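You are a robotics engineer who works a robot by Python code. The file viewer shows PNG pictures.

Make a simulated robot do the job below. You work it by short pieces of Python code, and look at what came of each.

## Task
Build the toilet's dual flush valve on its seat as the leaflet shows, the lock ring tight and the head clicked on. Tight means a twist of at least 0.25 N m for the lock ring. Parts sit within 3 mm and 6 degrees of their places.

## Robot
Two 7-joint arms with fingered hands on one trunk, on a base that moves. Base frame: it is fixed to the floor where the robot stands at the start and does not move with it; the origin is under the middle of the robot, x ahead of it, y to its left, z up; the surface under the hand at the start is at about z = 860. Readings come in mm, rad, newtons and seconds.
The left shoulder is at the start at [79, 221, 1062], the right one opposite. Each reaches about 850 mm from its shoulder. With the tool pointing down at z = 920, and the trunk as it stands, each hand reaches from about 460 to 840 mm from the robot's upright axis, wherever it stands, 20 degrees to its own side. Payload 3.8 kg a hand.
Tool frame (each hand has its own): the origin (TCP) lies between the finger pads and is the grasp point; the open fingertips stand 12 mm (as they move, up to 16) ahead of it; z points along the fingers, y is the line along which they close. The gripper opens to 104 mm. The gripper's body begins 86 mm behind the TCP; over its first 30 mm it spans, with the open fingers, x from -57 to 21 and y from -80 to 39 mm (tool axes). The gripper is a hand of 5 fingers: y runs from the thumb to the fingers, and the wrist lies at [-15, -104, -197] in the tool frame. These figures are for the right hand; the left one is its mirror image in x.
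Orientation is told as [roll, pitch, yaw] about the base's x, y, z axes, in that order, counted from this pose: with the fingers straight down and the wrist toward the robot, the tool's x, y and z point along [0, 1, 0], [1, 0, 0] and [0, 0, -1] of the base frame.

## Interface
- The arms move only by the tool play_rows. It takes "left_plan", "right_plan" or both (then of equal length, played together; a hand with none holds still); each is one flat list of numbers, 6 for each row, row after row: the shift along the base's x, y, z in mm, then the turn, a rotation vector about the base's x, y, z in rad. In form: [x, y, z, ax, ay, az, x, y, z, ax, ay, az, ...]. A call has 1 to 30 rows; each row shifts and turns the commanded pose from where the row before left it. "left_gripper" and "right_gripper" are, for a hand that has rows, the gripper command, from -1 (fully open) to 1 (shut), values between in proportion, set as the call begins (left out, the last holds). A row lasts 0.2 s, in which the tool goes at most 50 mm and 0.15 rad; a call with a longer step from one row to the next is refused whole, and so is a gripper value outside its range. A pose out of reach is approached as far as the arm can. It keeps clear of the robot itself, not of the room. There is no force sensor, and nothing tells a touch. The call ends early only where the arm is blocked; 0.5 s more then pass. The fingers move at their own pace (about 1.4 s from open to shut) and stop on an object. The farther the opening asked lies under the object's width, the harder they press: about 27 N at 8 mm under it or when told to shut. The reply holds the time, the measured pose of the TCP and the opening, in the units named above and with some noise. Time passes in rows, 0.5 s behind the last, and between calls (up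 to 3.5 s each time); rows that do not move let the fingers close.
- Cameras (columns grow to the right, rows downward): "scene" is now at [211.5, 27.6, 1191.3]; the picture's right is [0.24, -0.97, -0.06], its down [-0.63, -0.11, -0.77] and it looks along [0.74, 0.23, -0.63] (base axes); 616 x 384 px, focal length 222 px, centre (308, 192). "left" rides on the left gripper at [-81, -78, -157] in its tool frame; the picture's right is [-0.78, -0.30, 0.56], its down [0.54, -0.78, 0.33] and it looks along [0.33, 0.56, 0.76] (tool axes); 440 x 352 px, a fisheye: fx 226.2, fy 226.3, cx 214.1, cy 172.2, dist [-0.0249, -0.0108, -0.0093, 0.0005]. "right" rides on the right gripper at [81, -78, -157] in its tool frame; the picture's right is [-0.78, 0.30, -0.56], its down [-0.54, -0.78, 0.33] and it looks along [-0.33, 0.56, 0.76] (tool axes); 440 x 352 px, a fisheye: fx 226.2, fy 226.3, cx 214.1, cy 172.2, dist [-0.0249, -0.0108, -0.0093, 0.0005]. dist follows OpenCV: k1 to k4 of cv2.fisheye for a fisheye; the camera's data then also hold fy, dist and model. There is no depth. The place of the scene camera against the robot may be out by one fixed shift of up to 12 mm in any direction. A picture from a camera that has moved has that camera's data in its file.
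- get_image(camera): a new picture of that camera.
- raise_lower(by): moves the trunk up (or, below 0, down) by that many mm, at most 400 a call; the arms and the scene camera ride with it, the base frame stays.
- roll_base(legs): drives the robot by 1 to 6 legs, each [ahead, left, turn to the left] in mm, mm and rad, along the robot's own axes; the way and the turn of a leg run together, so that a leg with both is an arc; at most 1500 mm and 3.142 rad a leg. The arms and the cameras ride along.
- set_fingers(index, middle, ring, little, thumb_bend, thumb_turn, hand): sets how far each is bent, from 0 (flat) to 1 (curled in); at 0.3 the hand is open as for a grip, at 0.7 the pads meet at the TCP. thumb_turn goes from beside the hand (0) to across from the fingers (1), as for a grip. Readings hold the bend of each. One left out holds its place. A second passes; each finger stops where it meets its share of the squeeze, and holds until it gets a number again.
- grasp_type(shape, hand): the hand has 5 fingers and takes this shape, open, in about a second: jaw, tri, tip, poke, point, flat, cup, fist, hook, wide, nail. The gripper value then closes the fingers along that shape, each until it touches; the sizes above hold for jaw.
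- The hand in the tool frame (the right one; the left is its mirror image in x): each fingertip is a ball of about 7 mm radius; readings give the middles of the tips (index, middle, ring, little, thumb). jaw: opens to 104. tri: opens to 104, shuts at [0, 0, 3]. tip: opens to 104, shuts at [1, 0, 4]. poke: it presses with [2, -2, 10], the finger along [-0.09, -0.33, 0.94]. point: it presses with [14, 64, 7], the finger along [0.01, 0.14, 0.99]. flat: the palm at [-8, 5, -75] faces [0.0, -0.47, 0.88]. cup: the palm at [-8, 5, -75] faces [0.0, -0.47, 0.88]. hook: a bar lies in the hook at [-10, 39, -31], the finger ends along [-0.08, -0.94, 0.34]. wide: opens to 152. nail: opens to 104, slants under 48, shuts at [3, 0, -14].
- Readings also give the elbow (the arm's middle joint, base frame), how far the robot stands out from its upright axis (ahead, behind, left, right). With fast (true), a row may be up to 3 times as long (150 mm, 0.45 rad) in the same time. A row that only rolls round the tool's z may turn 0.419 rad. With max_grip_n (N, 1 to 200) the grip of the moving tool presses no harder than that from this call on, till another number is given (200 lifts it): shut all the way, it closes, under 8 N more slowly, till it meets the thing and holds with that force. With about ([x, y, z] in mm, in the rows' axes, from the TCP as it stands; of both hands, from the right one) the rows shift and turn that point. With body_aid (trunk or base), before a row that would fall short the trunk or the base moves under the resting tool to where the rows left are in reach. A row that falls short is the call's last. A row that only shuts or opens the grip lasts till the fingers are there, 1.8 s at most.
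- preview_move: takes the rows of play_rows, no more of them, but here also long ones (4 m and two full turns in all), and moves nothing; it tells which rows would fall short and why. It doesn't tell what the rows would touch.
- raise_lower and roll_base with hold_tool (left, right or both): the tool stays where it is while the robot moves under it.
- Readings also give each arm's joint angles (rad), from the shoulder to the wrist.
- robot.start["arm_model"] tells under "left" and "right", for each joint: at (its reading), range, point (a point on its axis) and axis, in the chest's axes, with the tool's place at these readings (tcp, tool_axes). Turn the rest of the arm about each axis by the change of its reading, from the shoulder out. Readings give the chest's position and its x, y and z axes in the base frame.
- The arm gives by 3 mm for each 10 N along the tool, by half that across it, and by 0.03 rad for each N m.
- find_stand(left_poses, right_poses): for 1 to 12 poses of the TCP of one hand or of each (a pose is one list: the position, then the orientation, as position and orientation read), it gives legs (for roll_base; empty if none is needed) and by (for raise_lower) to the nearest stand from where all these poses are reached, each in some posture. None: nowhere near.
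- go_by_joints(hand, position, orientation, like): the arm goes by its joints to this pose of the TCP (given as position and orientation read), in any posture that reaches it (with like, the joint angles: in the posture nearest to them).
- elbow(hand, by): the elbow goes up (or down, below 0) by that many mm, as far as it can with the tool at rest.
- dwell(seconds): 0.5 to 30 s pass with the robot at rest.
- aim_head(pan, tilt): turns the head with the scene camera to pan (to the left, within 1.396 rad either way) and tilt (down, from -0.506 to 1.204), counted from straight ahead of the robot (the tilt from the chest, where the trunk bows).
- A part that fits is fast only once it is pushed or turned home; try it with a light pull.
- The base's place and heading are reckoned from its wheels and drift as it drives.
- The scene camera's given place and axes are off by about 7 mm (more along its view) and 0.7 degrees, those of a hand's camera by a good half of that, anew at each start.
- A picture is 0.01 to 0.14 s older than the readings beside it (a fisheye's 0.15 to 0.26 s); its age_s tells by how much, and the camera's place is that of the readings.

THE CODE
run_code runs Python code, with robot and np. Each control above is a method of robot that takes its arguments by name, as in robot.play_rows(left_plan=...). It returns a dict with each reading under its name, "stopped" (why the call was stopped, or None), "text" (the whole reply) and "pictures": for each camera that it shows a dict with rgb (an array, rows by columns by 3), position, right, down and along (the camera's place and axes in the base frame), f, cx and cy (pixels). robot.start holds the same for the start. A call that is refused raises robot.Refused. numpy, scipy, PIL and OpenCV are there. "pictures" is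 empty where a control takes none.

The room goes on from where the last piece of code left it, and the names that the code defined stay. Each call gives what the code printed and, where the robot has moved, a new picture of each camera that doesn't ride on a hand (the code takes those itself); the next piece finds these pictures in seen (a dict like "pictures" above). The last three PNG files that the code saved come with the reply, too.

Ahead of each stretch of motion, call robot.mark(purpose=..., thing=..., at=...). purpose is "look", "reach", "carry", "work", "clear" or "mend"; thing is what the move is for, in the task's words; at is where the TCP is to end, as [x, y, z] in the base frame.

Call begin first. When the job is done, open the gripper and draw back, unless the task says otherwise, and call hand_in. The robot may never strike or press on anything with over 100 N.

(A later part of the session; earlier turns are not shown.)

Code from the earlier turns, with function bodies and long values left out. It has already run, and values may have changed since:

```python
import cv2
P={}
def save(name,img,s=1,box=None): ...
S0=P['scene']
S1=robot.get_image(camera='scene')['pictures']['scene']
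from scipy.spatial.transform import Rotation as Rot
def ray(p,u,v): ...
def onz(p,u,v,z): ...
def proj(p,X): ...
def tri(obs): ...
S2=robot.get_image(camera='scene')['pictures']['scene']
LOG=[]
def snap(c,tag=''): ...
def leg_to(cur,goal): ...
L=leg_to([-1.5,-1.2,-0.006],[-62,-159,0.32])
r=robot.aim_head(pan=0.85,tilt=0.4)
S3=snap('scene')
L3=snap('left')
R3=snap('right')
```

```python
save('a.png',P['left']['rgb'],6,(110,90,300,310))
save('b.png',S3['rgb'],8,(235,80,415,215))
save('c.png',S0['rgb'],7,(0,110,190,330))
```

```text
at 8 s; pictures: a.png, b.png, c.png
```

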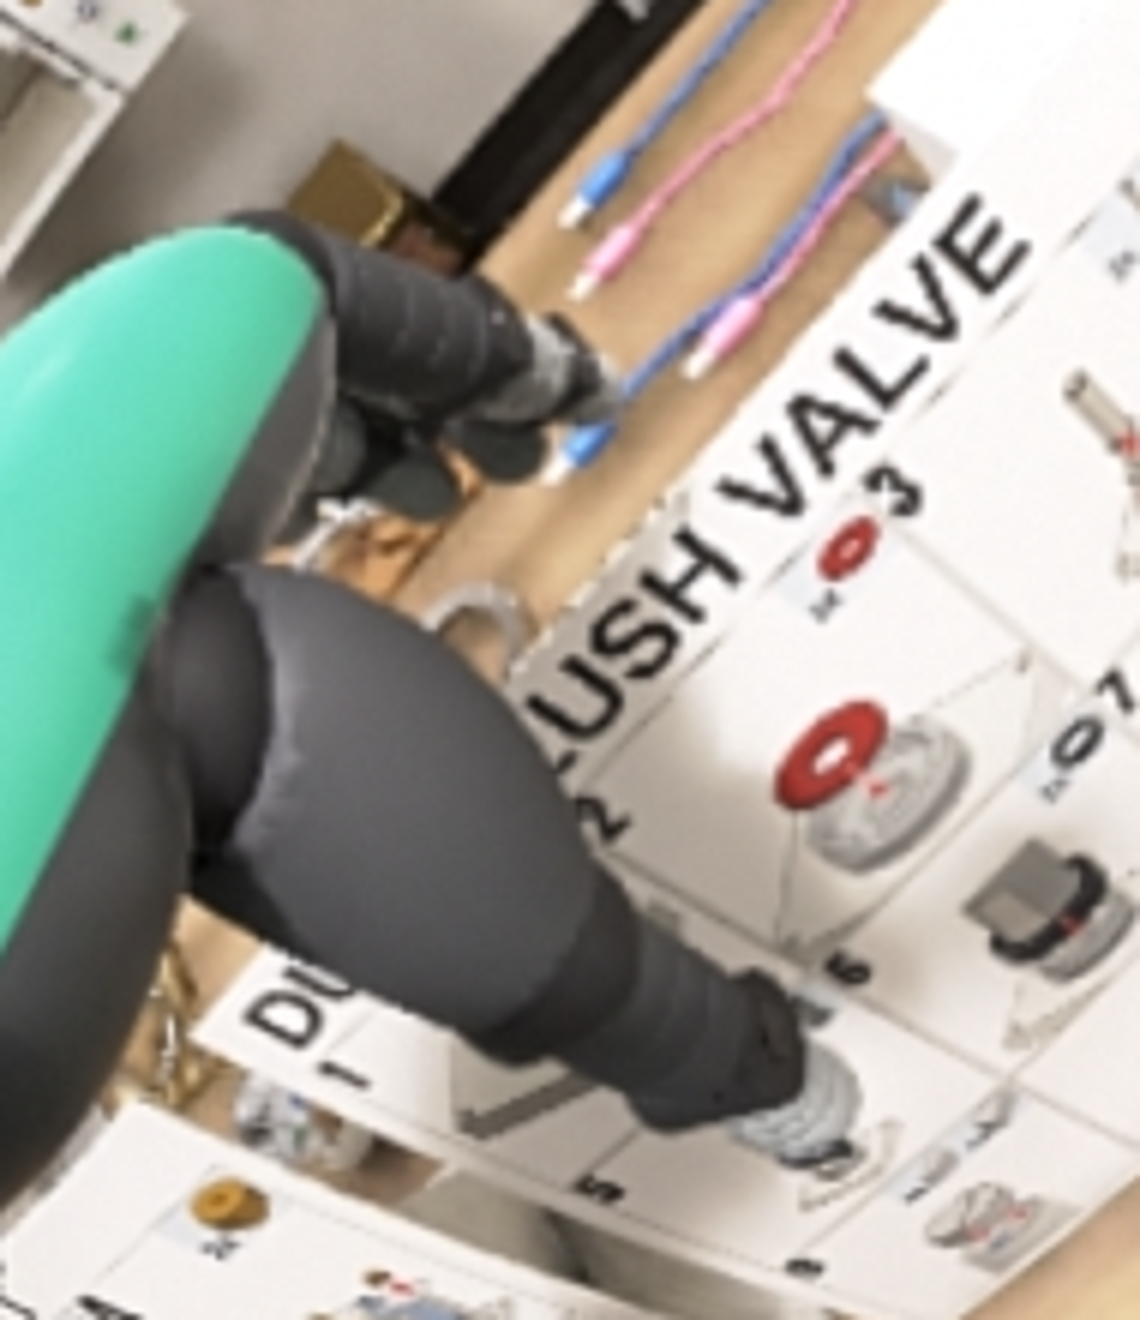

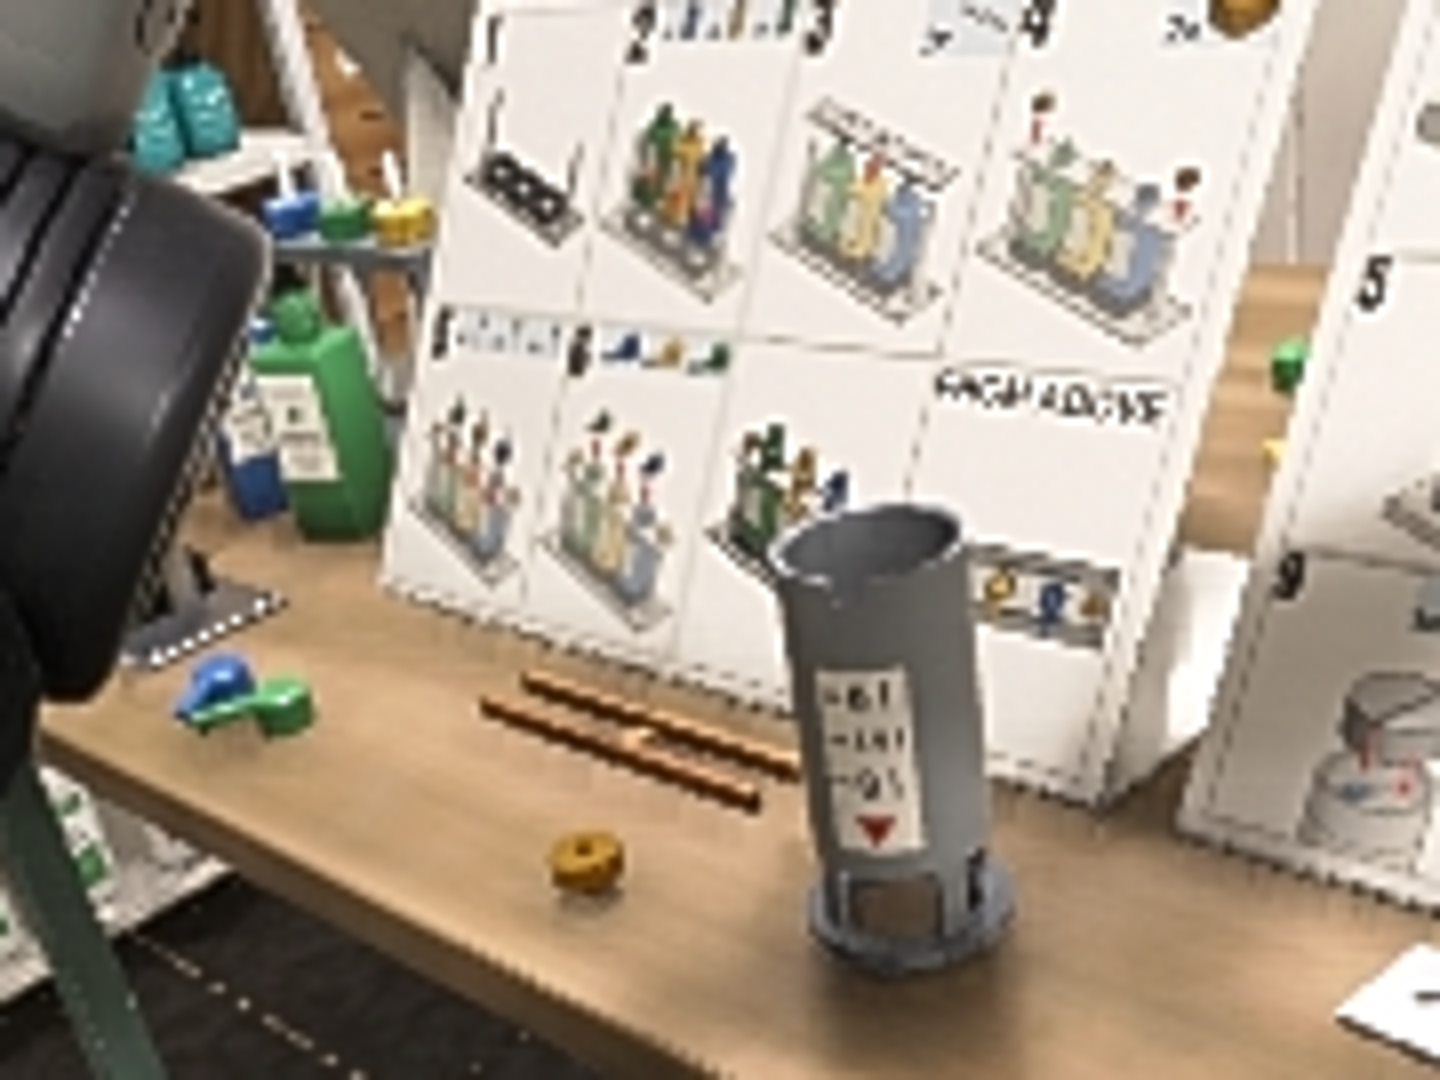

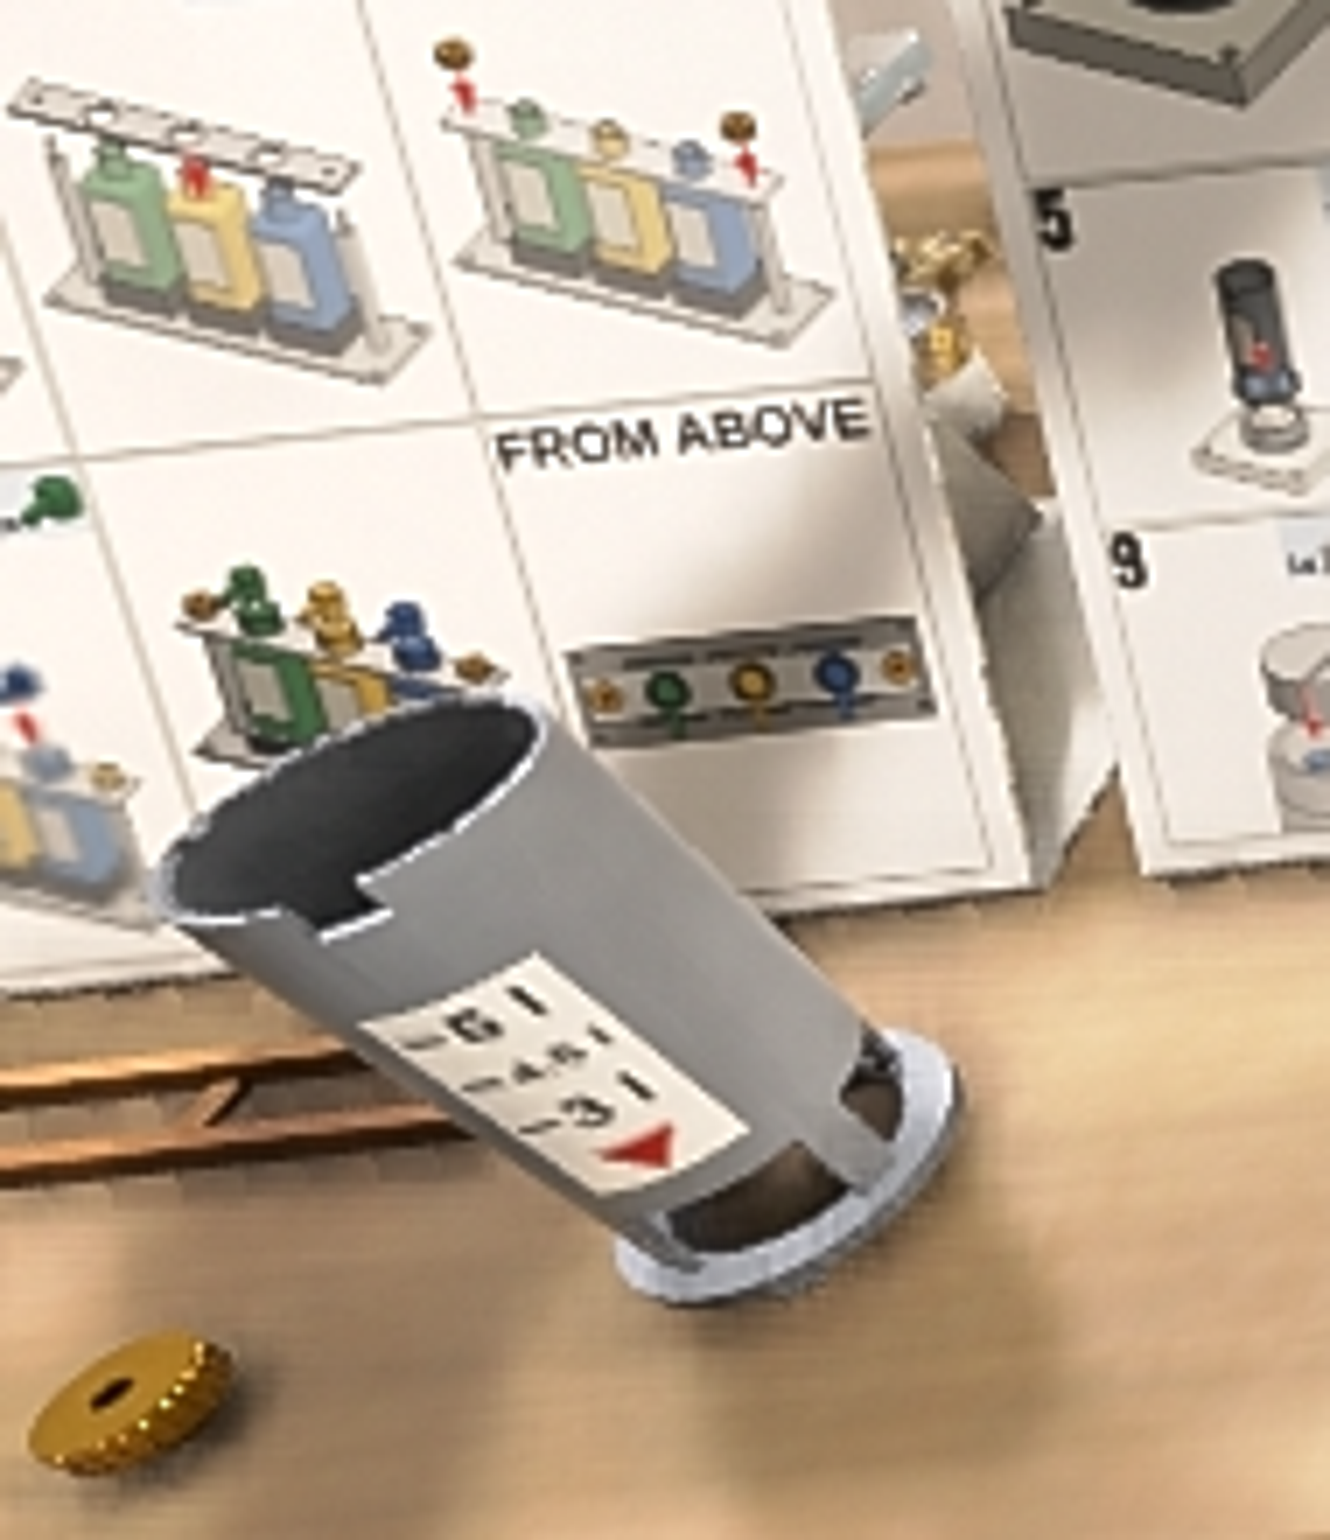

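```python
TH=0.322
nn=np.array([np.cos(TH),np.sin(TH),0]); tt=np.array([-np.sin(TH),np.cos(TH),0])
def nt(X): X=np.array(X); return np.array([X@nn,X@tt,X[2]])
def B(n,t,z): return n*nn+t*tt+np.array([0,0,z])
L0=P['left'];R0=P['right']
for n,(p,u,v,z) in dict(head=(L0,157,276,905),headS=(S0,131.5,154,905),btn2=(L0,259,123,875),ring=(L0,189,194,865),far1=(L0,297,19,860),far2=(L0,195,128,860),far3=(S0,128,131,860),far4=(S3,395,114,860),farR=(R0,227,76,860),cable=(L0,206,164,865),cable2=(L0,228,147,865),box=(L0,255,105,1040),boxb=(L0,322,31,1040),lfR=(S0,381,213,860),lfL=(S0,163,235,860),lf2=(S1,335,182,860),lf2L=(S3,283,154,860),legL=(S3,276,270,0),corner=(S2,288,169,860),wall=(S2,378,234,0),shelf=(S3,226,220,0),shelf2=(S3,260,192,0),backwall=(L0,185,128,0),backwall2=(L0,281,27,0),door=(R0,245,100,0)).items():
    print(n,nt(onz(p,u,v,z)))
print(nt(tri([(L0,157,276),(S0,131.5,154)])[0]))
print('TL',nt(tri([(S0,126,64),(S1,371,24),(S3,418,58),(L0,142,262)])[0]))
print('TR',nt(tri([(S0,375,42),(R0,119,47),(R3,203,59)])[0]))
save('a.png',L3['rgb'],5,(150,0,420,140))
save('b.png',R0['rgb'],5,(0,0,290,140))
```

```text
head [763.65 401.05 905.  ]
headS [803.95 436.   905.  ]
btn2 [866.99 -92.95 875.  ]
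ring [902.1  187.91 865.  ]
far1 [1066.26 -547.44  860.  ]
far2 [1075.95   35.19  860.  ]
far3 [1105.76  635.88  860.  ]
far4 [1142.13  561.23  860.  ]
farR [1067.46 -535.77  860.  ]
cable [926.61  90.36 865.  ]
cable2 [904.24  11.28 865.  ]
box [ 767.71  -84.61 1040.  ]
boxb [ 763.85 -320.51 1040.  ]
lfR [ 523.69 -194.81  860.  ]
lfL [521.92 248.22 860.  ]
lf2 [534.64 276.75 860.  ]
lf2L [539.2  729.45 860.  ]
legL [410.08 995.24   0.  ]
corner [ 343.36 -539.16  860.  ]
wall [  -49.7  -1357.72     0.  ]
shelf [ 423.21 1878.24    0.  ]
shelf2 [ 904.35 2025.46    0.  ]
backwall [2244.43  160.8     0.  ]
backwall2 [ 2190.65 -1329.55     0.  ]
door [ 2085.48 -1404.33     0.  ]
[746.25 383.62 931.38]
TL [ 647.51  222.14 1142.19]
TR [ 632.57 -188.58 1138.09]
at 8 s; pictures: a.png, b.png
```

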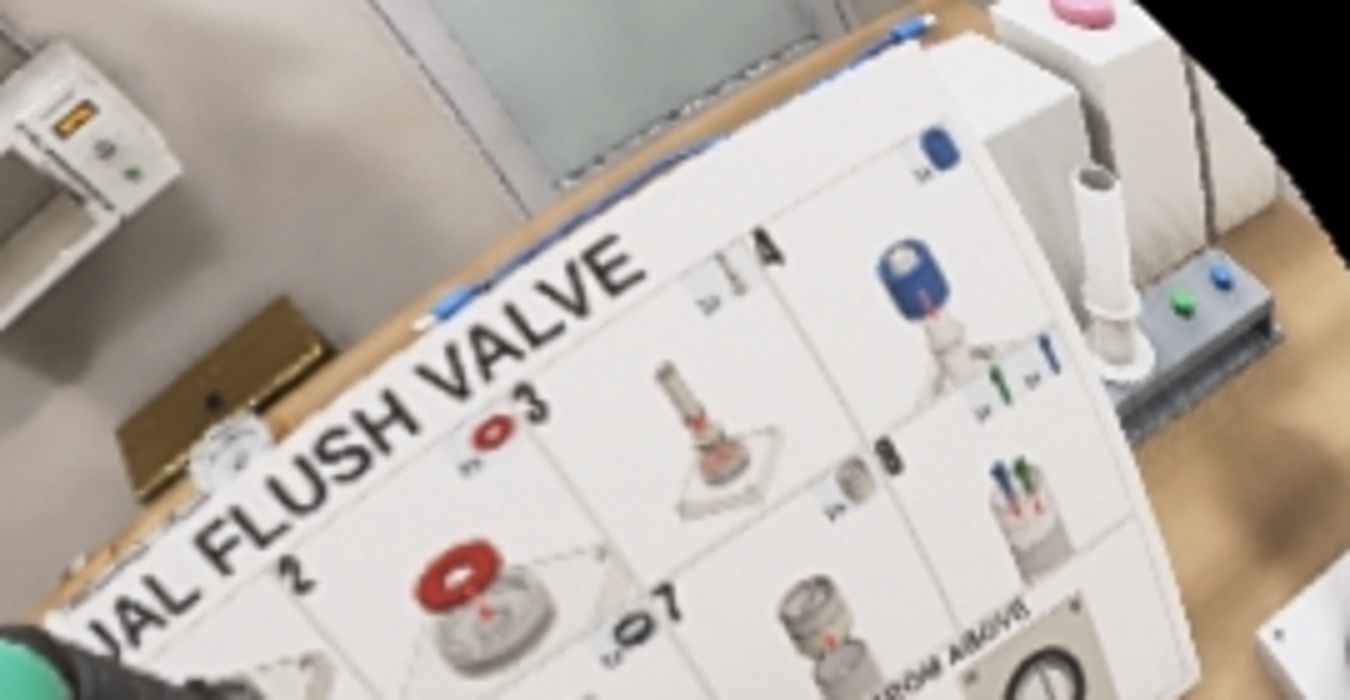

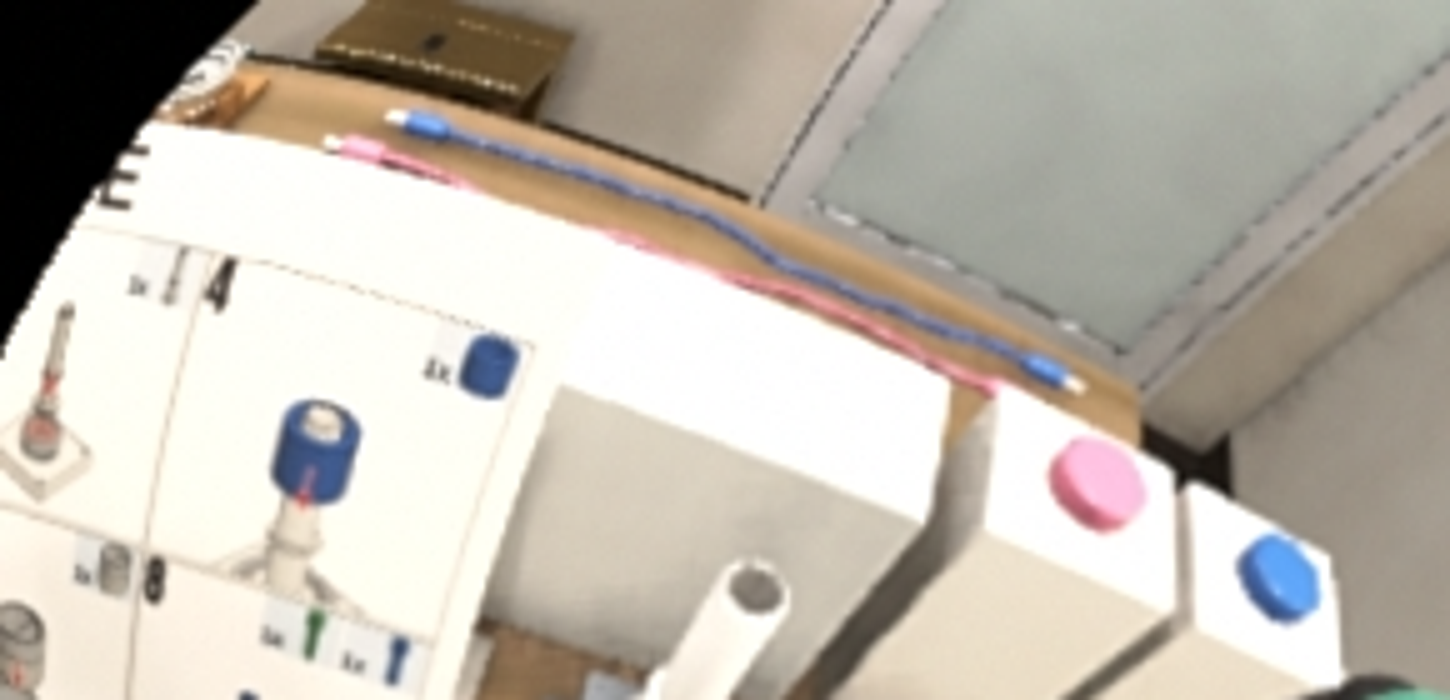

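```python
R0m=np.array([[0,1,0],[1,0,0],[0,0,-1.]]).T
def ori2R(o): return Rot.from_euler('xyz',o).as_matrix()@R0m
def R2ori(R): return Rot.from_matrix(R@R0m.T).as_euler('xyz')
AM=robot.start['arm_model']
ST={}
def upd(r):
    for k,v in r.items():
        if k not in('pictures','text'): ST[k]=v
    if r.get('stopped'): print('STOPPED:',r['stopped'])
    return r
upd(r)
def pose(h): return np.array(ST[h+'_position'],float),ori2R(ST[h+'_orientation'])
def chest(): return np.array(ST['chest position'],float),np.array(ST['chest axes'],float).T
def fk(h,q,ch=None):
    m=AM[h]; cp,cR=ch if ch is not None else chest()
    R=np.eye(3);t=np.zeros(3);pts=[]
    for i in range(7):
        a=np.array(m['axis'][i]);a=a/np.linalg.norm(a);p=np.array(m['point'][i])
        pts.append(cp+cR@(R@p+t))
        Ri=Rot.from_rotvec(a*(q[i]-m['at'][i])).as_matrix()
        t=R@(p-Ri@p)+t; R=R@Ri
    return cp+cR@(R@np.array(m['tcp'])+t), cR@R@np.array(m['tool_axes']).T, np.array(pts)
for h in('left','right'):
    p,R,pts=fk(h,ST[h+'_joint angles']); print(p,pose(h)[0],R2ori(R)); print(np.array([nt(x) for x in pts]))
def snap(c,tag=''):
    r=robot.get_image(camera=c); p=dict(r['pictures'][c]); p['cam']=c; p['tag']=tag
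    p['rd']=dict(ST); LOG.append(p); p['id']=len(LOG)-1
    return p
for p in (S3,L3,R3): p['rd']=dict(ST)
def Rt(yaw=0,pitch=0,roll=0):
    # tool orientation counted from the table's axes (deg)
    return Rot.from_euler('xyz',[np.radians(roll),np.radians(pitch),TH+np.radians(yaw)]).as_matrix()@R0m
def one_row(h,p,R):
    p0,Ra=pose(h); return list(p-p0)+list(Rot.from_matrix(R@Ra.T).as_rotvec())
CAM={'left':np.array([-81,-78,-157.]),'right':np.array([81,-78,-157.])}
for (n,t,z,yaw,pit) in [(720,100,1250,0,0),(720,100,1230,0,-15),(760,100,1230,0,-15),(760,100,1230,30,-15),(700,100,1200,0,0)]:
    R=Rt(yaw,pit);p=B(n,t,z)
    pr=robot.preview_move(left_plan=[float(x) for x in one_row('left',p,R)])
    print((n,t,z,yaw,pit),'cam',nt(p+R@CAM['left']),pr['text'])
print(robot.get_image(camera='scene')['taken'])
```

```text
[ 372.1   234.06 1188.65] [ 372.5  234.2 1188.5] [-0.    0.    0.33]
[[ -31.06   18.6  1062.77]
 [ -31.32   87.6  1062.77]
 [  32.28  146.72 1074.35]
 [ 190.67  269.36 1124.56]
 [ 247.55  234.72 1210.88]
 [ 322.75  118.88 1386.01]
 [ 355.83  119.   1342.02]]
[ 512.49 -121.45 1141.16] [ 512.5 -121.2 1138.3] [0.   0.   0.33]
[[ -29.9  -285.61 1062.77]
 [ -29.63 -354.61 1062.77]
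 [  41.67 -404.46 1072.89]
 [ 218.67 -501.61 1116.3 ]
 [ 275.47 -445.45 1190.6 ]
 [ 343.47 -292.93 1338.48]
 [ 376.59 -292.77 1294.53]]
(720, 100, 1250, 0, 0) cam [ 642.   19. 1407.] left hand would fall short: row 1 (row 1: the arm is stretched; short by 139.0 mm and 0.0 rad; no clear posture reaches the last pose from here; it does with the base 200.0 mm ahead and 0.0 to the left and the trunk moved by 150.0; with body_aid the robot looks for a place from which the rows are in reach)
left fingertips at the last pose, as now bent (base frame): [[707.0, 335.0, 1247.0], [703.0, 351.0, 1246.0], [699.0, 368.0, 1250.0], [691.0, 381.0, 1269.0], [595.0, 304.0, 1248.0]]
(720, 100, 1230, 0, -15) cam [ 604.02   19.   1361.46] left hand would fall short: row 1 (row 1: the arm is stretched; short by 81.0 mm and 0.087 rad; no clear posture reaches the last pose from here; it does with the base 100.0 mm ahead and 0.0 to the left and the trunk moved by 150.0; with body_aid the robot looks for a place from which the rows are in reach)
left fingertips at the last pose, as now bent (base frame): [[706.0, 334.0, 1242.0], [702.0, 351.0, 1241.0], [697.0, 367.0, 1245.0], [685.0, 379.0, 1263.0], [597.0, 304.0, 1212.0]]
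(760, 100, 1230, 0, -15) cam [ 644.02   19.   1361.46] left hand would fall short: row 1 (row 1: the arm is stretched; short by 125.0 mm and 0.087 rad; no clear posture reaches the last pose from here; it does with the base 200.0 mm ahead and 0.0 to the left; with body_aid the robot looks for a place from which the rows are in reach)
left fingertips at the last pose, as now bent (base frame): [[744.0, 347.0, 1242.0], [740.0, 364.0, 1241.0], [735.0, 380.0, 1245.0], [723.0, 391.0, 1263.0], [635.0, 317.0, 1212.0]]
(760, 100, 1230, 30, -15) cam [ 700.06  -28.14 1361.46] left hand would fall short: row 1 (row 1: the arm is stretched; short by 127.0 mm and 0.227 rad; no clear posture reaches the last pose from here; it does with the base 200.0 mm ahead and 0.0 to the left; with body_aid the robot looks for a place from which the rows are in reach)
left fingertips at the last pose, as now bent (base frame): [[731.0, 373.0, 1242.0], [719.0, 385.0, 1241.0], [706.0, 397.0, 1245.0], [690.0, 401.0, 1263.0], [651.0, 293.0, 1212.0]]
(700, 100, 1200, 0, 0) cam [ 622.   19. 1357.] left hand would fall short: row 1 (row 1: the arm is stretched; short by 99.0 mm and 0.0 rad; no clear posture reaches the last pose from here; it does with the base 200.0 mm ahead and 0.0 to the left; with body_aid the robot looks for a place from which the rows are in reach)
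left fingertips at the last pose, as now bent (base frame): [[689.0, 328.0, 1197.0], [684.0, 345.0, 1196.0], [680.0, 361.0, 1200.0], [672.0, 375.0, 1219.0], [576.0, 297.0, 1198.0]]
at 8 s; pictures: scene
```

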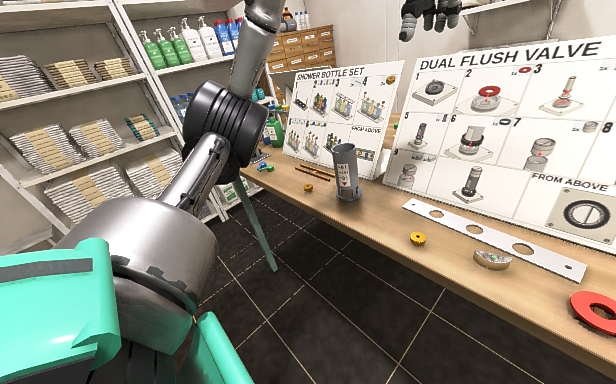

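```python
robot.mark(purpose='look',thing='the seat and the seal')
upd(robot.aim_head(pan=-0.15,tilt=0.5))
def snap(c,tag='',n=3):
    ims=[]
    for i in range(n):
        r=robot.get_image(camera=c); p=dict(r['pictures'][c]); ims.append(p['rgb'].astype(np.float32))
    p['rgb']=np.clip(np.mean(ims,0)+0.5,0,255).astype(np.uint8); p['f32']=np.mean(ims,0)
    p['cam']=c; p['tag']=tag
    p['rd']=dict(ST); LOG.append(p); p['id']=len(LOG)-1
    p['noise']=float(np.std(ims[0]-ims[-1]))
    return p
S4=snap('scene');R4=snap('right');print(S4['noise'],R4['noise'])
print({k:v for k,v in S4.items() if k in('position','right','down','along')}); print(R4['position'],R3['position'],ST['right_position'])
save('a.png',S4['rgb'],5,(200,90,500,310))
save('b.png',R4['rgb'],6,(0,100,240,310))
```

```text
1.1077497005462646 3.5445642471313477
{'position': array([ 142.9, -109.8, 1185.8]), 'right': array([ 0.18, -0.98,  0.04]), 'down': array([-0.66, -0.15, -0.74]), 'along': array([ 0.73,  0.11, -0.68])}
[ 412.4  -69.7 1297.8] [ 412.4  -69.7 1297.8] [512.5, -121.2, 1138.3]
at 9 s; pictures: scene, a.png, b.png
```

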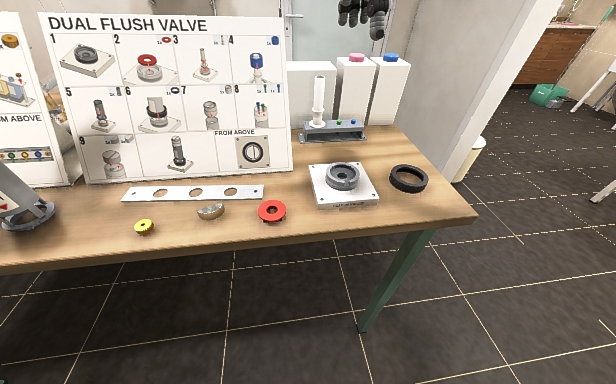

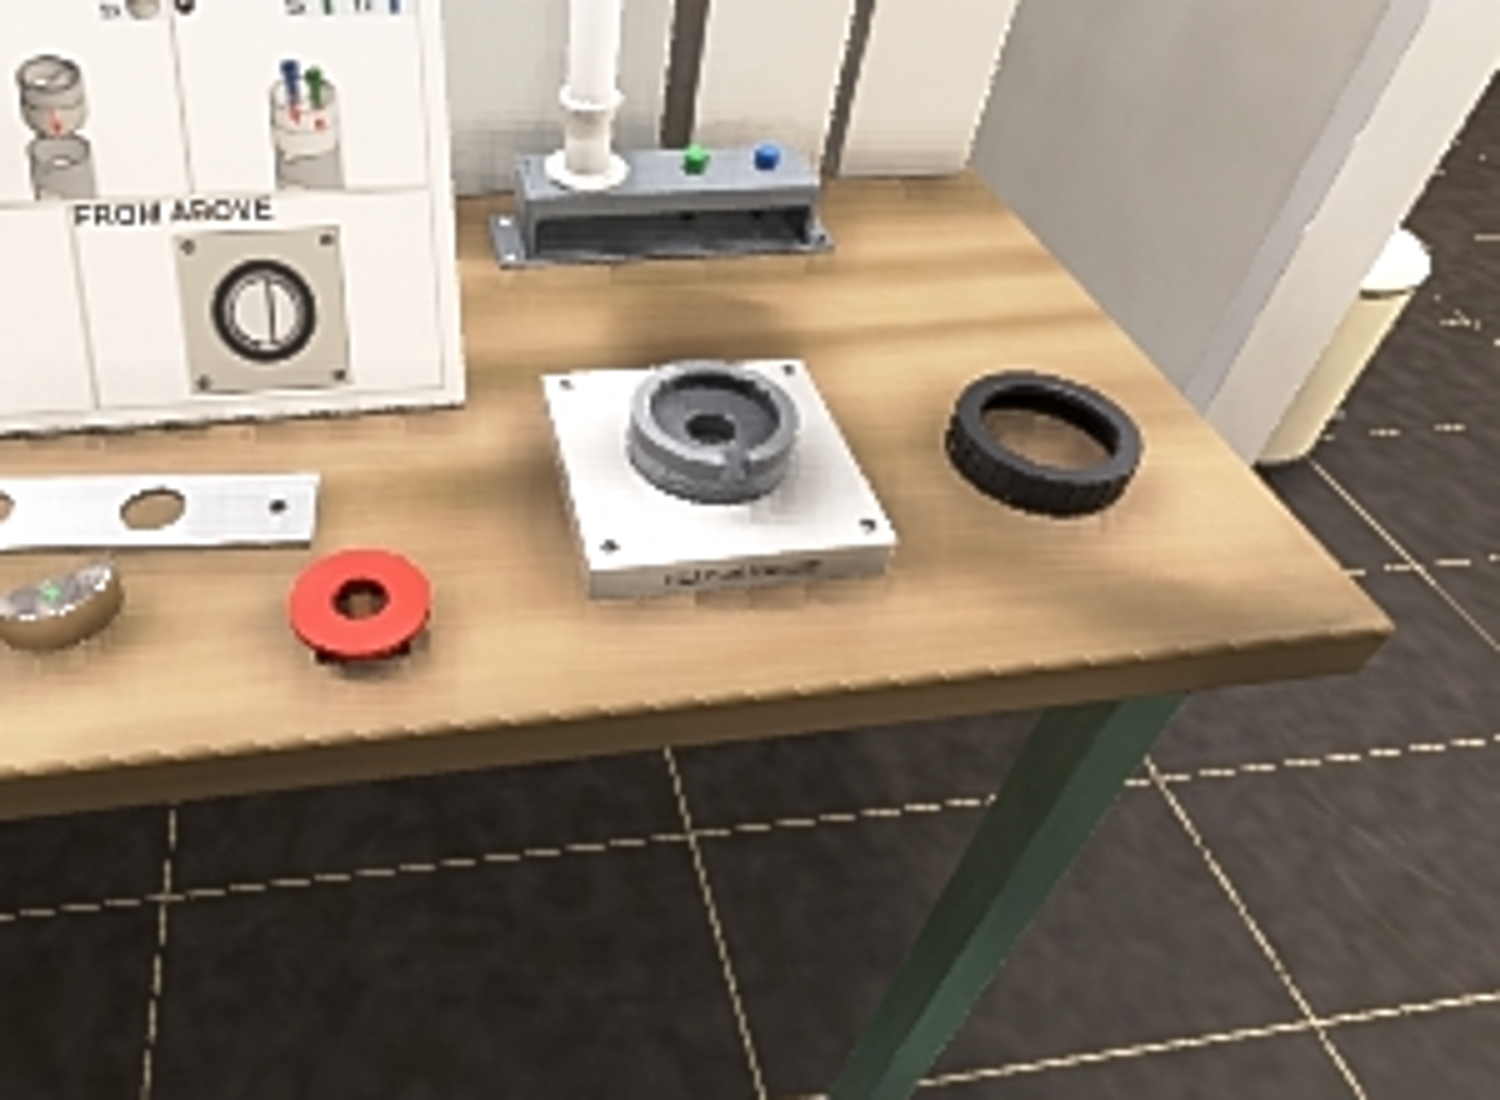

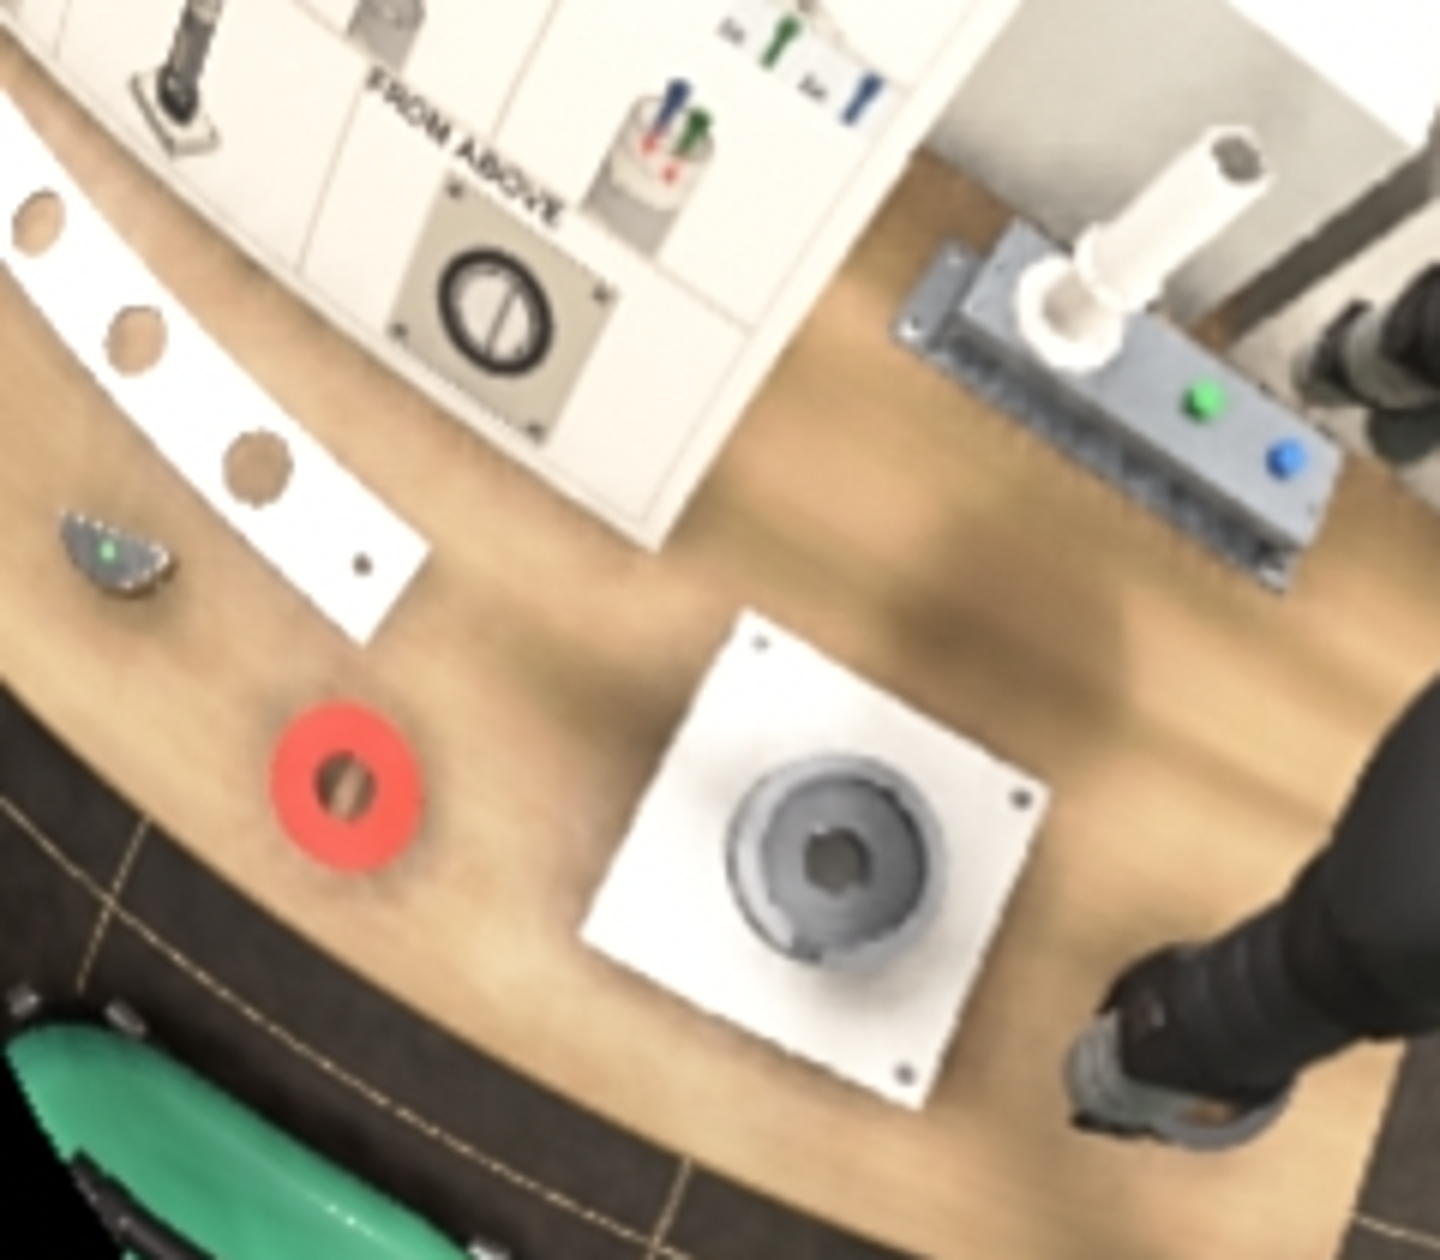

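```python
from scipy.spatial.transform import Slerp
from scipy.interpolate import PchipInterpolator
def path_rows(p0,Ra,wps,vmax=40.,wmax=0.12,nmin=2,n=None):
    # smooth rows through waypoints [(p,R),...]
    Ps=np.array([p0]+[w[0] for w in wps]); Rs=Rot.from_matrix(np.array([Ra]+[w[1] for w in wps]))
    seg=[max(np.linalg.norm(Ps[i+1]-Ps[i])/vmax,(Rs[i+1]*Rs[i].inv()).magnitude()/wmax,1e-3) for i in range(len(wps))]
    s=np.r_[0,np.cumsum(seg)]
    f=PchipInterpolator(s,Ps) if len(wps)>1 else (lambda x:Ps[0]+np.outer(np.array(x)/s[-1],Ps[1]-Ps[0]))
    sl=Slerp(s,Rs)
    N=n or max(nmin,int(np.ceil(s[-1]+1.5)))
    while True:
        w=np.minimum(1,np.minimum(np.arange(N)+0.8,N-np.arange(N)-0.2)/2.2); u=np.r_[0,np.cumsum(w)]/w.sum()*s[-1]; u[-1]=s[-1]
        X=np.array(f(u)); Q=sl(np.clip(u,0,s[-1]))
        rows=np.array([np.r_[X[i+1]-X[i],(Q[i+1]*Q[i].inv()).as_rotvec()] for i in range(N)])
        if n or (np.linalg.norm(rows[:,:3],axis=1).max()<49 and np.linalg.norm(rows[:,3:],axis=1).max()<0.147): return rows
        N+=1
def fl(rows): return [float(x) for x in np.array(rows).ravel()]
def show(h):
    p,R=pose(h); e=np.degrees(R2ori(R)-[0,0,TH])
    print(h,'ntz',nt(p),'rpy',e,'open',ST[h+'_opening'],'q',ST[h+'_joint angles'],'elb',nt(ST[h+'_elbow']),'t',ST['clock'])
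def go(h,wps,grip=None,vmax=40.,wmax=0.12,nmin=2,pre=True,**kw):
    if isinstance(wps,tuple): wps=[wps]
    p0,Ra=pose(h); rows=path_rows(p0,Ra,wps,vmax,wmax,nmin)
    for i in range(0,len(rows),30):
        a={h+'_plan':fl(rows[i:i+30])}
        if pre:
            t=robot.preview_move(**a)['text']
            if 'short' in t.split('\n')[0]: print('PREVIEW:',t); return None
        if grip is not None: a[h+'_gripper']=float(grip)
        r=upd(robot.play_rows(**a,**kw))
        if r['stopped']: break
    show(h); print('  err ntz',nt(pose(h)[0]-wps[-1][0])); return r
def gv(w): return 1-2*w/104.
print(robot.preview_move(right_plan=fl([one_row('right',B(385,-150,960),Rt())]))['text'])
robot.mark(purpose='reach',thing='the seal',at=[float(x) for x in B(385,-150,875)])
upd(robot.grasp_type(shape='tri',hand='right')); print(ST['right_fingertips'])
r=go('right',(B(392,-160,975),Rt()),grip=gv(84))
print(r['text'])
R5=snap('right');S5=snap('scene')
save('a.png',R5['rgb'],3)
```

```text
every row is in reach
right fingertips at the last pose, as now bent (base frame): [[466.0, 3.0, 959.0], [472.0, -13.0, 958.0], [477.0, -29.0, 962.0], [480.0, -44.0, 981.0], [356.0, -40.0, 960.0]]
[[7.7, 57.4, 2.8], [-9.5, 59.4, 3.6], [-25.3, -6.9, -50.0], [-35.7, -9.8, -56.1], [-0.7, -59.1, 2.3]]
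right ntz [ 389.36 -157.83  977.6 ] rpy [-0.    0.17  0.29] open 86.0 q [1.881, 0.56, -1.281, 2.018, -2.03, 1.735, -1.796] elb [ 232.27 -486.51 1084.  ] t 12.5
  err ntz [-2.64  2.17  2.6 ]
clock: 12.5
left_position: [372.5, 234.2, 1188.5]
left_orientation: [0.0, 0.002, 0.327]
left_opening: 103.5
left_shape: jaw
left_bend: [0.3, 0.3, 0.3, 0.3, 0.3, 0.97]
left_fingertips: [[-6.0, 58.1, 3.3], [10.7, 59.1, 3.9], [27.8, 59.7, -0.4], [42.5, 56.8, -18.7], [1.0, -58.9, 2.5]]
left_joint angles: [2.004, 0.733, -0.777, 1.567, 1.196, -2.014, 0.611]
left_elbow: [95.7, 314.5, 1124.7]
right_position: [419.3, -26.5, 977.6]
right_orientation: [0.0, 0.003, 0.327]
right_opening: 86.0
right_shape: tri
right_bend: [0.37, 0.38, 0.95, 0.96, 0.37, 0.98]
right_fingertips: [[9.2, 49.3, 3.8], [-9.2, 49.4, 4.1], [-25.3, -7.2, -54.4], [-36.9, -7.4, -61.2], [0.8, -49.6, 3.2]]
right_joint angles: [1.881, 0.56, -1.281, 2.018, -2.03, 1.735, -1.796]
right_elbow: [374.3, -388.0, 1084.0]
right joints allow a turn about the tool's z of: [5.236, -1.047]
trunk travel left (down, up): [-150.0, 306.0]
robot x, y, heading: [-64.4, -160.0, 0.326]
stands out: [614.0, 388.0, 481.0, 414.0]
chest position: [-22.0, -148.8, 1069.0]
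chest axes: [[0.9183, 0.3103, -0.246], [-0.3201, 0.9474, -0.0001], [0.2331, 0.0788, 0.9693]]
head pan, tilt: [-0.15, 0.499]
at 13 s; pictures: scene, a.png
```

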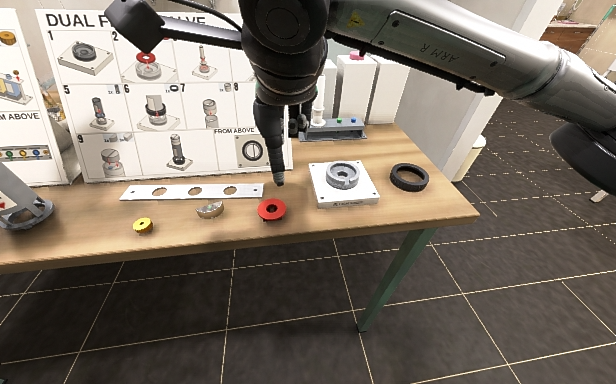

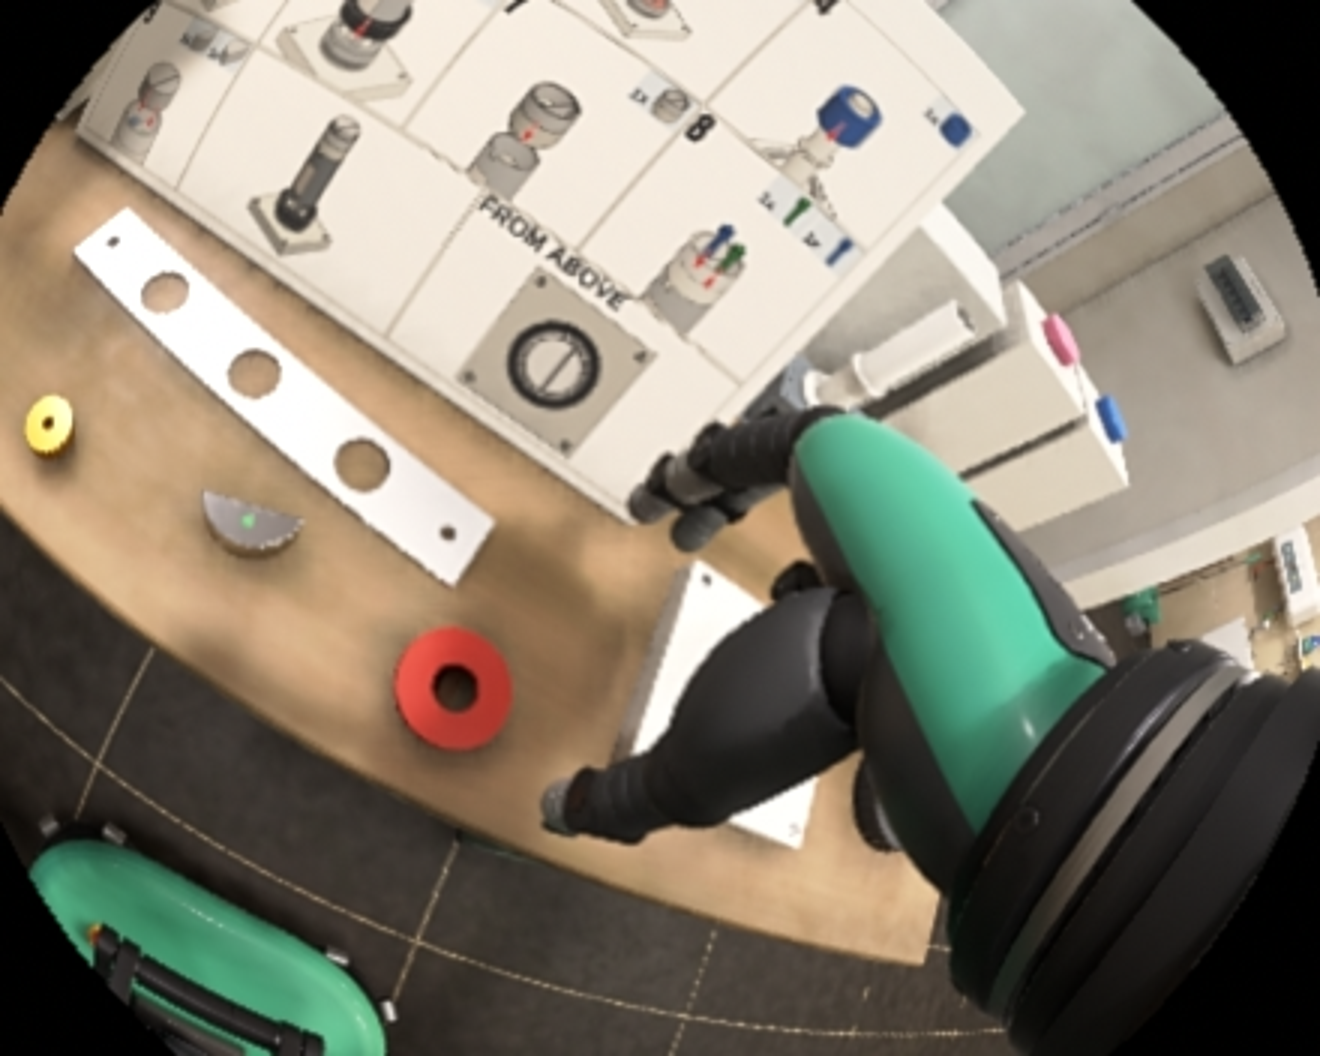

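```python
from scipy.optimize import least_squares
from scipy import sparse
for p,c in((S0,'scene'),(S1,'scene'),(S2,'scene'),(L0,'left'),(R0,'right')):
    p['cam']=c;p['rd']={k:v for k,v in robot.start.items() if k not in('pictures','text')};p['base']=0;LOG.append(p);p['id']=len(LOG)-1
for p in LOG:
    if 'base' not in p: p['base']=1
BASE=1
def camR(p): 
    M=np.array([p['right'],p['down'],p['along']],float).T; U,_,V=np.linalg.svd(M); return U@V
MOUNT={}
for h,pp in(('left',L0),('right',R0)):
    p=np.array(robot.start[h+'_position']);R=ori2R(robot.start[h+'_orientation'])
    MOUNT[h]=(R.T@(pp['position']-p),R.T@camR(pp)); print(MOUNT[h])
def tool_of(p):
    t,M=MOUNT[p['cam']];R=camR(p)@M.T; return np.array(p['position'])-R@t,R
print(nt(tool_of(R5)[0]),R2ori(tool_of(R5)[1]),nt(pose('right')[0]))
CAL={'scene':np.zeros(9),'left':np.zeros(6),'right':np.zeros(6)}
BE={0:np.zeros(3),1:np.zeros(3)}
def cor(p,cal=None,be=None,d=None):
    cal=CAL[p['cam']] if cal is None else cal
    be=BE.get(p['base'],np.zeros(3)) if be is None else be
    R=camR(p);o=np.array(p['position'],float)
    o=o+R@cal[:3]; R=R@Rot.from_rotvec(cal[3:6]).as_matrix()
    x,y,hd=p['rd']['robot x, y, heading']
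    if p['cam']=='scene': o=o+Rot.from_euler('z',hd).apply(cal[6:9])
    if d is None: d=p.get('d')
    if d is not None: o=o+d[:3];R=Rot.from_rotvec(d[3:]).as_matrix()@R
    Rz=Rot.from_euler('z',be[2]).as_matrix();c=np.array([x,y,0])
    o=Rz@(o-c)+c+np.array([be[0],be[1],0]);R=Rz@R
    q=dict(p);q.update(position=o,right=R[:,0],down=R[:,1],along=R[:,2]);return q
def gray(p):
    if 'g' not in p: p['g']=cv2.cvtColor(np.asarray(p.get('f32',p['rgb'])).astype(np.float32),cv2.COLOR_RGB2GRAY)
    return p['g']
def rect(q,X,e1,e2,h,res,img=None):
    a=np.arange(-h,h+1e-6,res);U,V=np.meshgrid(a,a)
    uv=proj(q,X+U.reshape(-1,1)*e1+V.reshape(-1,1)*e2).astype(np.float32)
    return cv2.remap(gray(q) if img is None else img,uv[:,0].reshape(U.shape),uv[:,1].reshape(U.shape),cv2.INTER_CUBIC,borderMode=cv2.BORDER_CONSTANT)
def visible(q,X,m=8):
    d=X-q['position']
    if d@q['along']<0.3*np.linalg.norm(d): return False
    u,v=proj(q,X)[0];H,W=q['rgb'].shape[:2]
    if q.get('model')=='fisheye' and np.hypot(u-q['cx'],v-q['cy'])>215: return False
    return m<u<W-m and m<v<H-m
def match(lm,p,sr=12,res=0.5):
    q=cor(p)
    if not visible(q,lm['X']): return None
    d=q['position']-lm['X']
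    if abs(d@np.cross(lm['e1'],lm['e2']))/np.linalg.norm(d)<0.35: return None
    gray(p);q['g']=p['g']
    A=rect(q,lm['X'],lm['e1'],lm['e2'],lm['h']+sr,res)
    C=cv2.matchTemplate(A,lm['T'],cv2.TM_CCOEFF_NORMED)
    j,i=np.unravel_index(C.argmax(),C.shape)
    if not(0<i<C.shape[1]-1 and 0<j<C.shape[0]-1) or C[j,i]<lm.get('thr',0.82): return None
    di=0.5*(C[j,i-1]-C[j,i+1])/(C[j,i-1]-2*C[j,i]+C[j,i+1]);dj=0.5*(C[j-1,i]-C[j+1,i])/(C[j-1,i]-2*C[j,i]+C[j+1,i])
    return proj(q,lm['X']+((i+di)*res-sr)*lm['e1']+((j+dj)*res-sr)*lm['e2'])[0]
LM={}
def addlm(name,p,uv,plane,h,thr=0.82):
    q=cor(p);gray(p);q['g']=p['g'];X0,e1,e2=plane;nrm=np.cross(e1,e2);d=ray(q,*uv)
    X=q['position']+d*((X0-q['position'])@nrm)/(d@nrm)
    LM[name]=dict(X=X,e1=e1,e2=e2,h=h,ref=(p['id'],np.array(uv,float)),T=cv2.GaussianBlur(rect(q,X,e1,e2,h,0.5),(0,0),1.5),obs={p['id']:np.array(uv,float)},thr=thr)
def hz(z): return (np.array([0,0,z*1.]),nn,tt)
up=B(632-522,0,1140-860);up/=np.linalg.norm(up);LEAF=(B(522,0,860),-tt,up)
for k,(uv) in dict(above=(184,121),s8=(238,87),s4=(282,39),s7=(181,38),fin=(98,68),i7=(220,34),i4=(315,43),i8=(266,70),txt=(172,73),txt2=(200,95),n8=(233,42),s6=(118,10)).items(): addlm('lf_'+k,R5,uv,LEAF,16)
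for k,(uv,z,h) in dict(h0=((37,80),864,9),h1=((54.5,97),864,17),h2=((84.5,124),864,17),h3=((120.5,154.5),864,17),h4=((149,177.5),864,9),seal=((150.7,229),872,33),nut=((16,141),872,15),btn=((82.5,173.5),878,7)).items(): addlm(k,R5,uv,hz(z),h,0.75)
for k,(uv,z,h) in dict(FL=((126.5,206.5),885,7),FR=((169.7,232.5),885,7),NR=((150.3,278.5),885,7),green=((200.5,166),925,9),blue=((214.3,175.8),925,9)).items(): addlm(k,R4,uv,hz(z),h,0.7)
def matchall(ims,sr=12,names=None):
    for k,lm in LM.items():
        if names and k not in names: continue
        if lm.get('gone'): continue
        for p in ims:
            if p['id']==lm['ref'][0]: continue
            o=match(lm,p,sr)
            if o is not None: lm['obs'][p['id']]=o
            else: lm['obs'].pop(p['id'],None)
matchall(LOG,16)
for k,lm in LM.items(): print(k,nt(lm['X']),sorted(lm['obs']))
```

```text
(array([ -81.01,  -78.3 , -156.34]), array([[-0.78,  0.54,  0.33],
       [-0.3 , -0.78,  0.56],
       [ 0.56,  0.33,  0.76]]))
(array([  81.52,  -78.48, -158.3 ]), array([[-0.78, -0.54, -0.33],
       [ 0.3 , -0.78,  0.56],
       [-0.56,  0.33,  0.76]]))
[ 391.43 -156.65  977.63] [-0.    0.    0.33] [ 389.36 -157.83  977.6 ]
lf_above [ 534.77 -107.94  892.5 ] [1, 2, 4, 5, 10, 11]
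lf_s8 [ 567.2  -133.2   975.06] [1, 2, 4, 5, 10, 11]
lf_s4 [ 599.83 -130.02 1058.12] [2, 4, 5, 11]
lf_s7 [569.37 -33.09 980.59] [1, 2, 4, 5, 10]
lf_fin [531.4   48.96 883.92] [1, 2, 4, 5, 10]
lf_i7 [ 582.01  -68.81 1012.74] [1, 2, 4, 5, 11]
lf_i4 [ 610.86 -163.79 1086.19] [2, 4, 5, 11]
lf_i8 [ 582.9  -144.24 1015.01] [1, 2, 4, 5, 10, 11]
lf_txt [552.37 -52.52 937.31] [1, 2, 4, 5, 10, 11]
lf_txt2 [ 551.76 -101.78  935.75] [1, 2, 4, 5, 10, 11]
lf_n8 [ 582.81  -88.05 1014.79] [1, 2, 4, 5, 11]
lf_s6 [564.69  69.01 968.66] [1, 2, 3, 4, 5, 6, 10]
h0 [464.77 122.87 864.  ] [1, 5, 7, 10]
h1 [460.21  73.39 864.  ] [1, 5, 7, 10]
h2 [454.24   6.66 864.  ] [1, 2, 4, 5, 7, 10]
h3 [447.87 -60.09 864.  ] [1, 2, 4, 5, 7, 10, 11]
h4 [ 442.92 -109.04  864.  ] [1, 2, 4, 5, 9, 10, 11]
seal [ 380.86 -139.47  872.  ] [5, 6]
nut [373.4   69.49 872.  ] [1, 5, 7, 10]
btn [392.3  -34.52 878.  ] [5, 7]
FL [ 490.41 -234.98  885.  ] [1, 2, 4, 5, 9, 10, 11]
FR [ 488.78 -333.73  885.  ] [2, 4, 11]
NR [ 388.32 -333.41  885.  ] [2, 3, 4, 5, 6, 7, 9, 11]
green [ 634.59 -324.11  925.  ] [1, 2, 4, 7, 9, 10, 11]
blue [ 633.98 -361.73  925.  ] [1, 2, 4, 9, 10, 11]
at 13 s; pictures: none, as the robot has not moved
```

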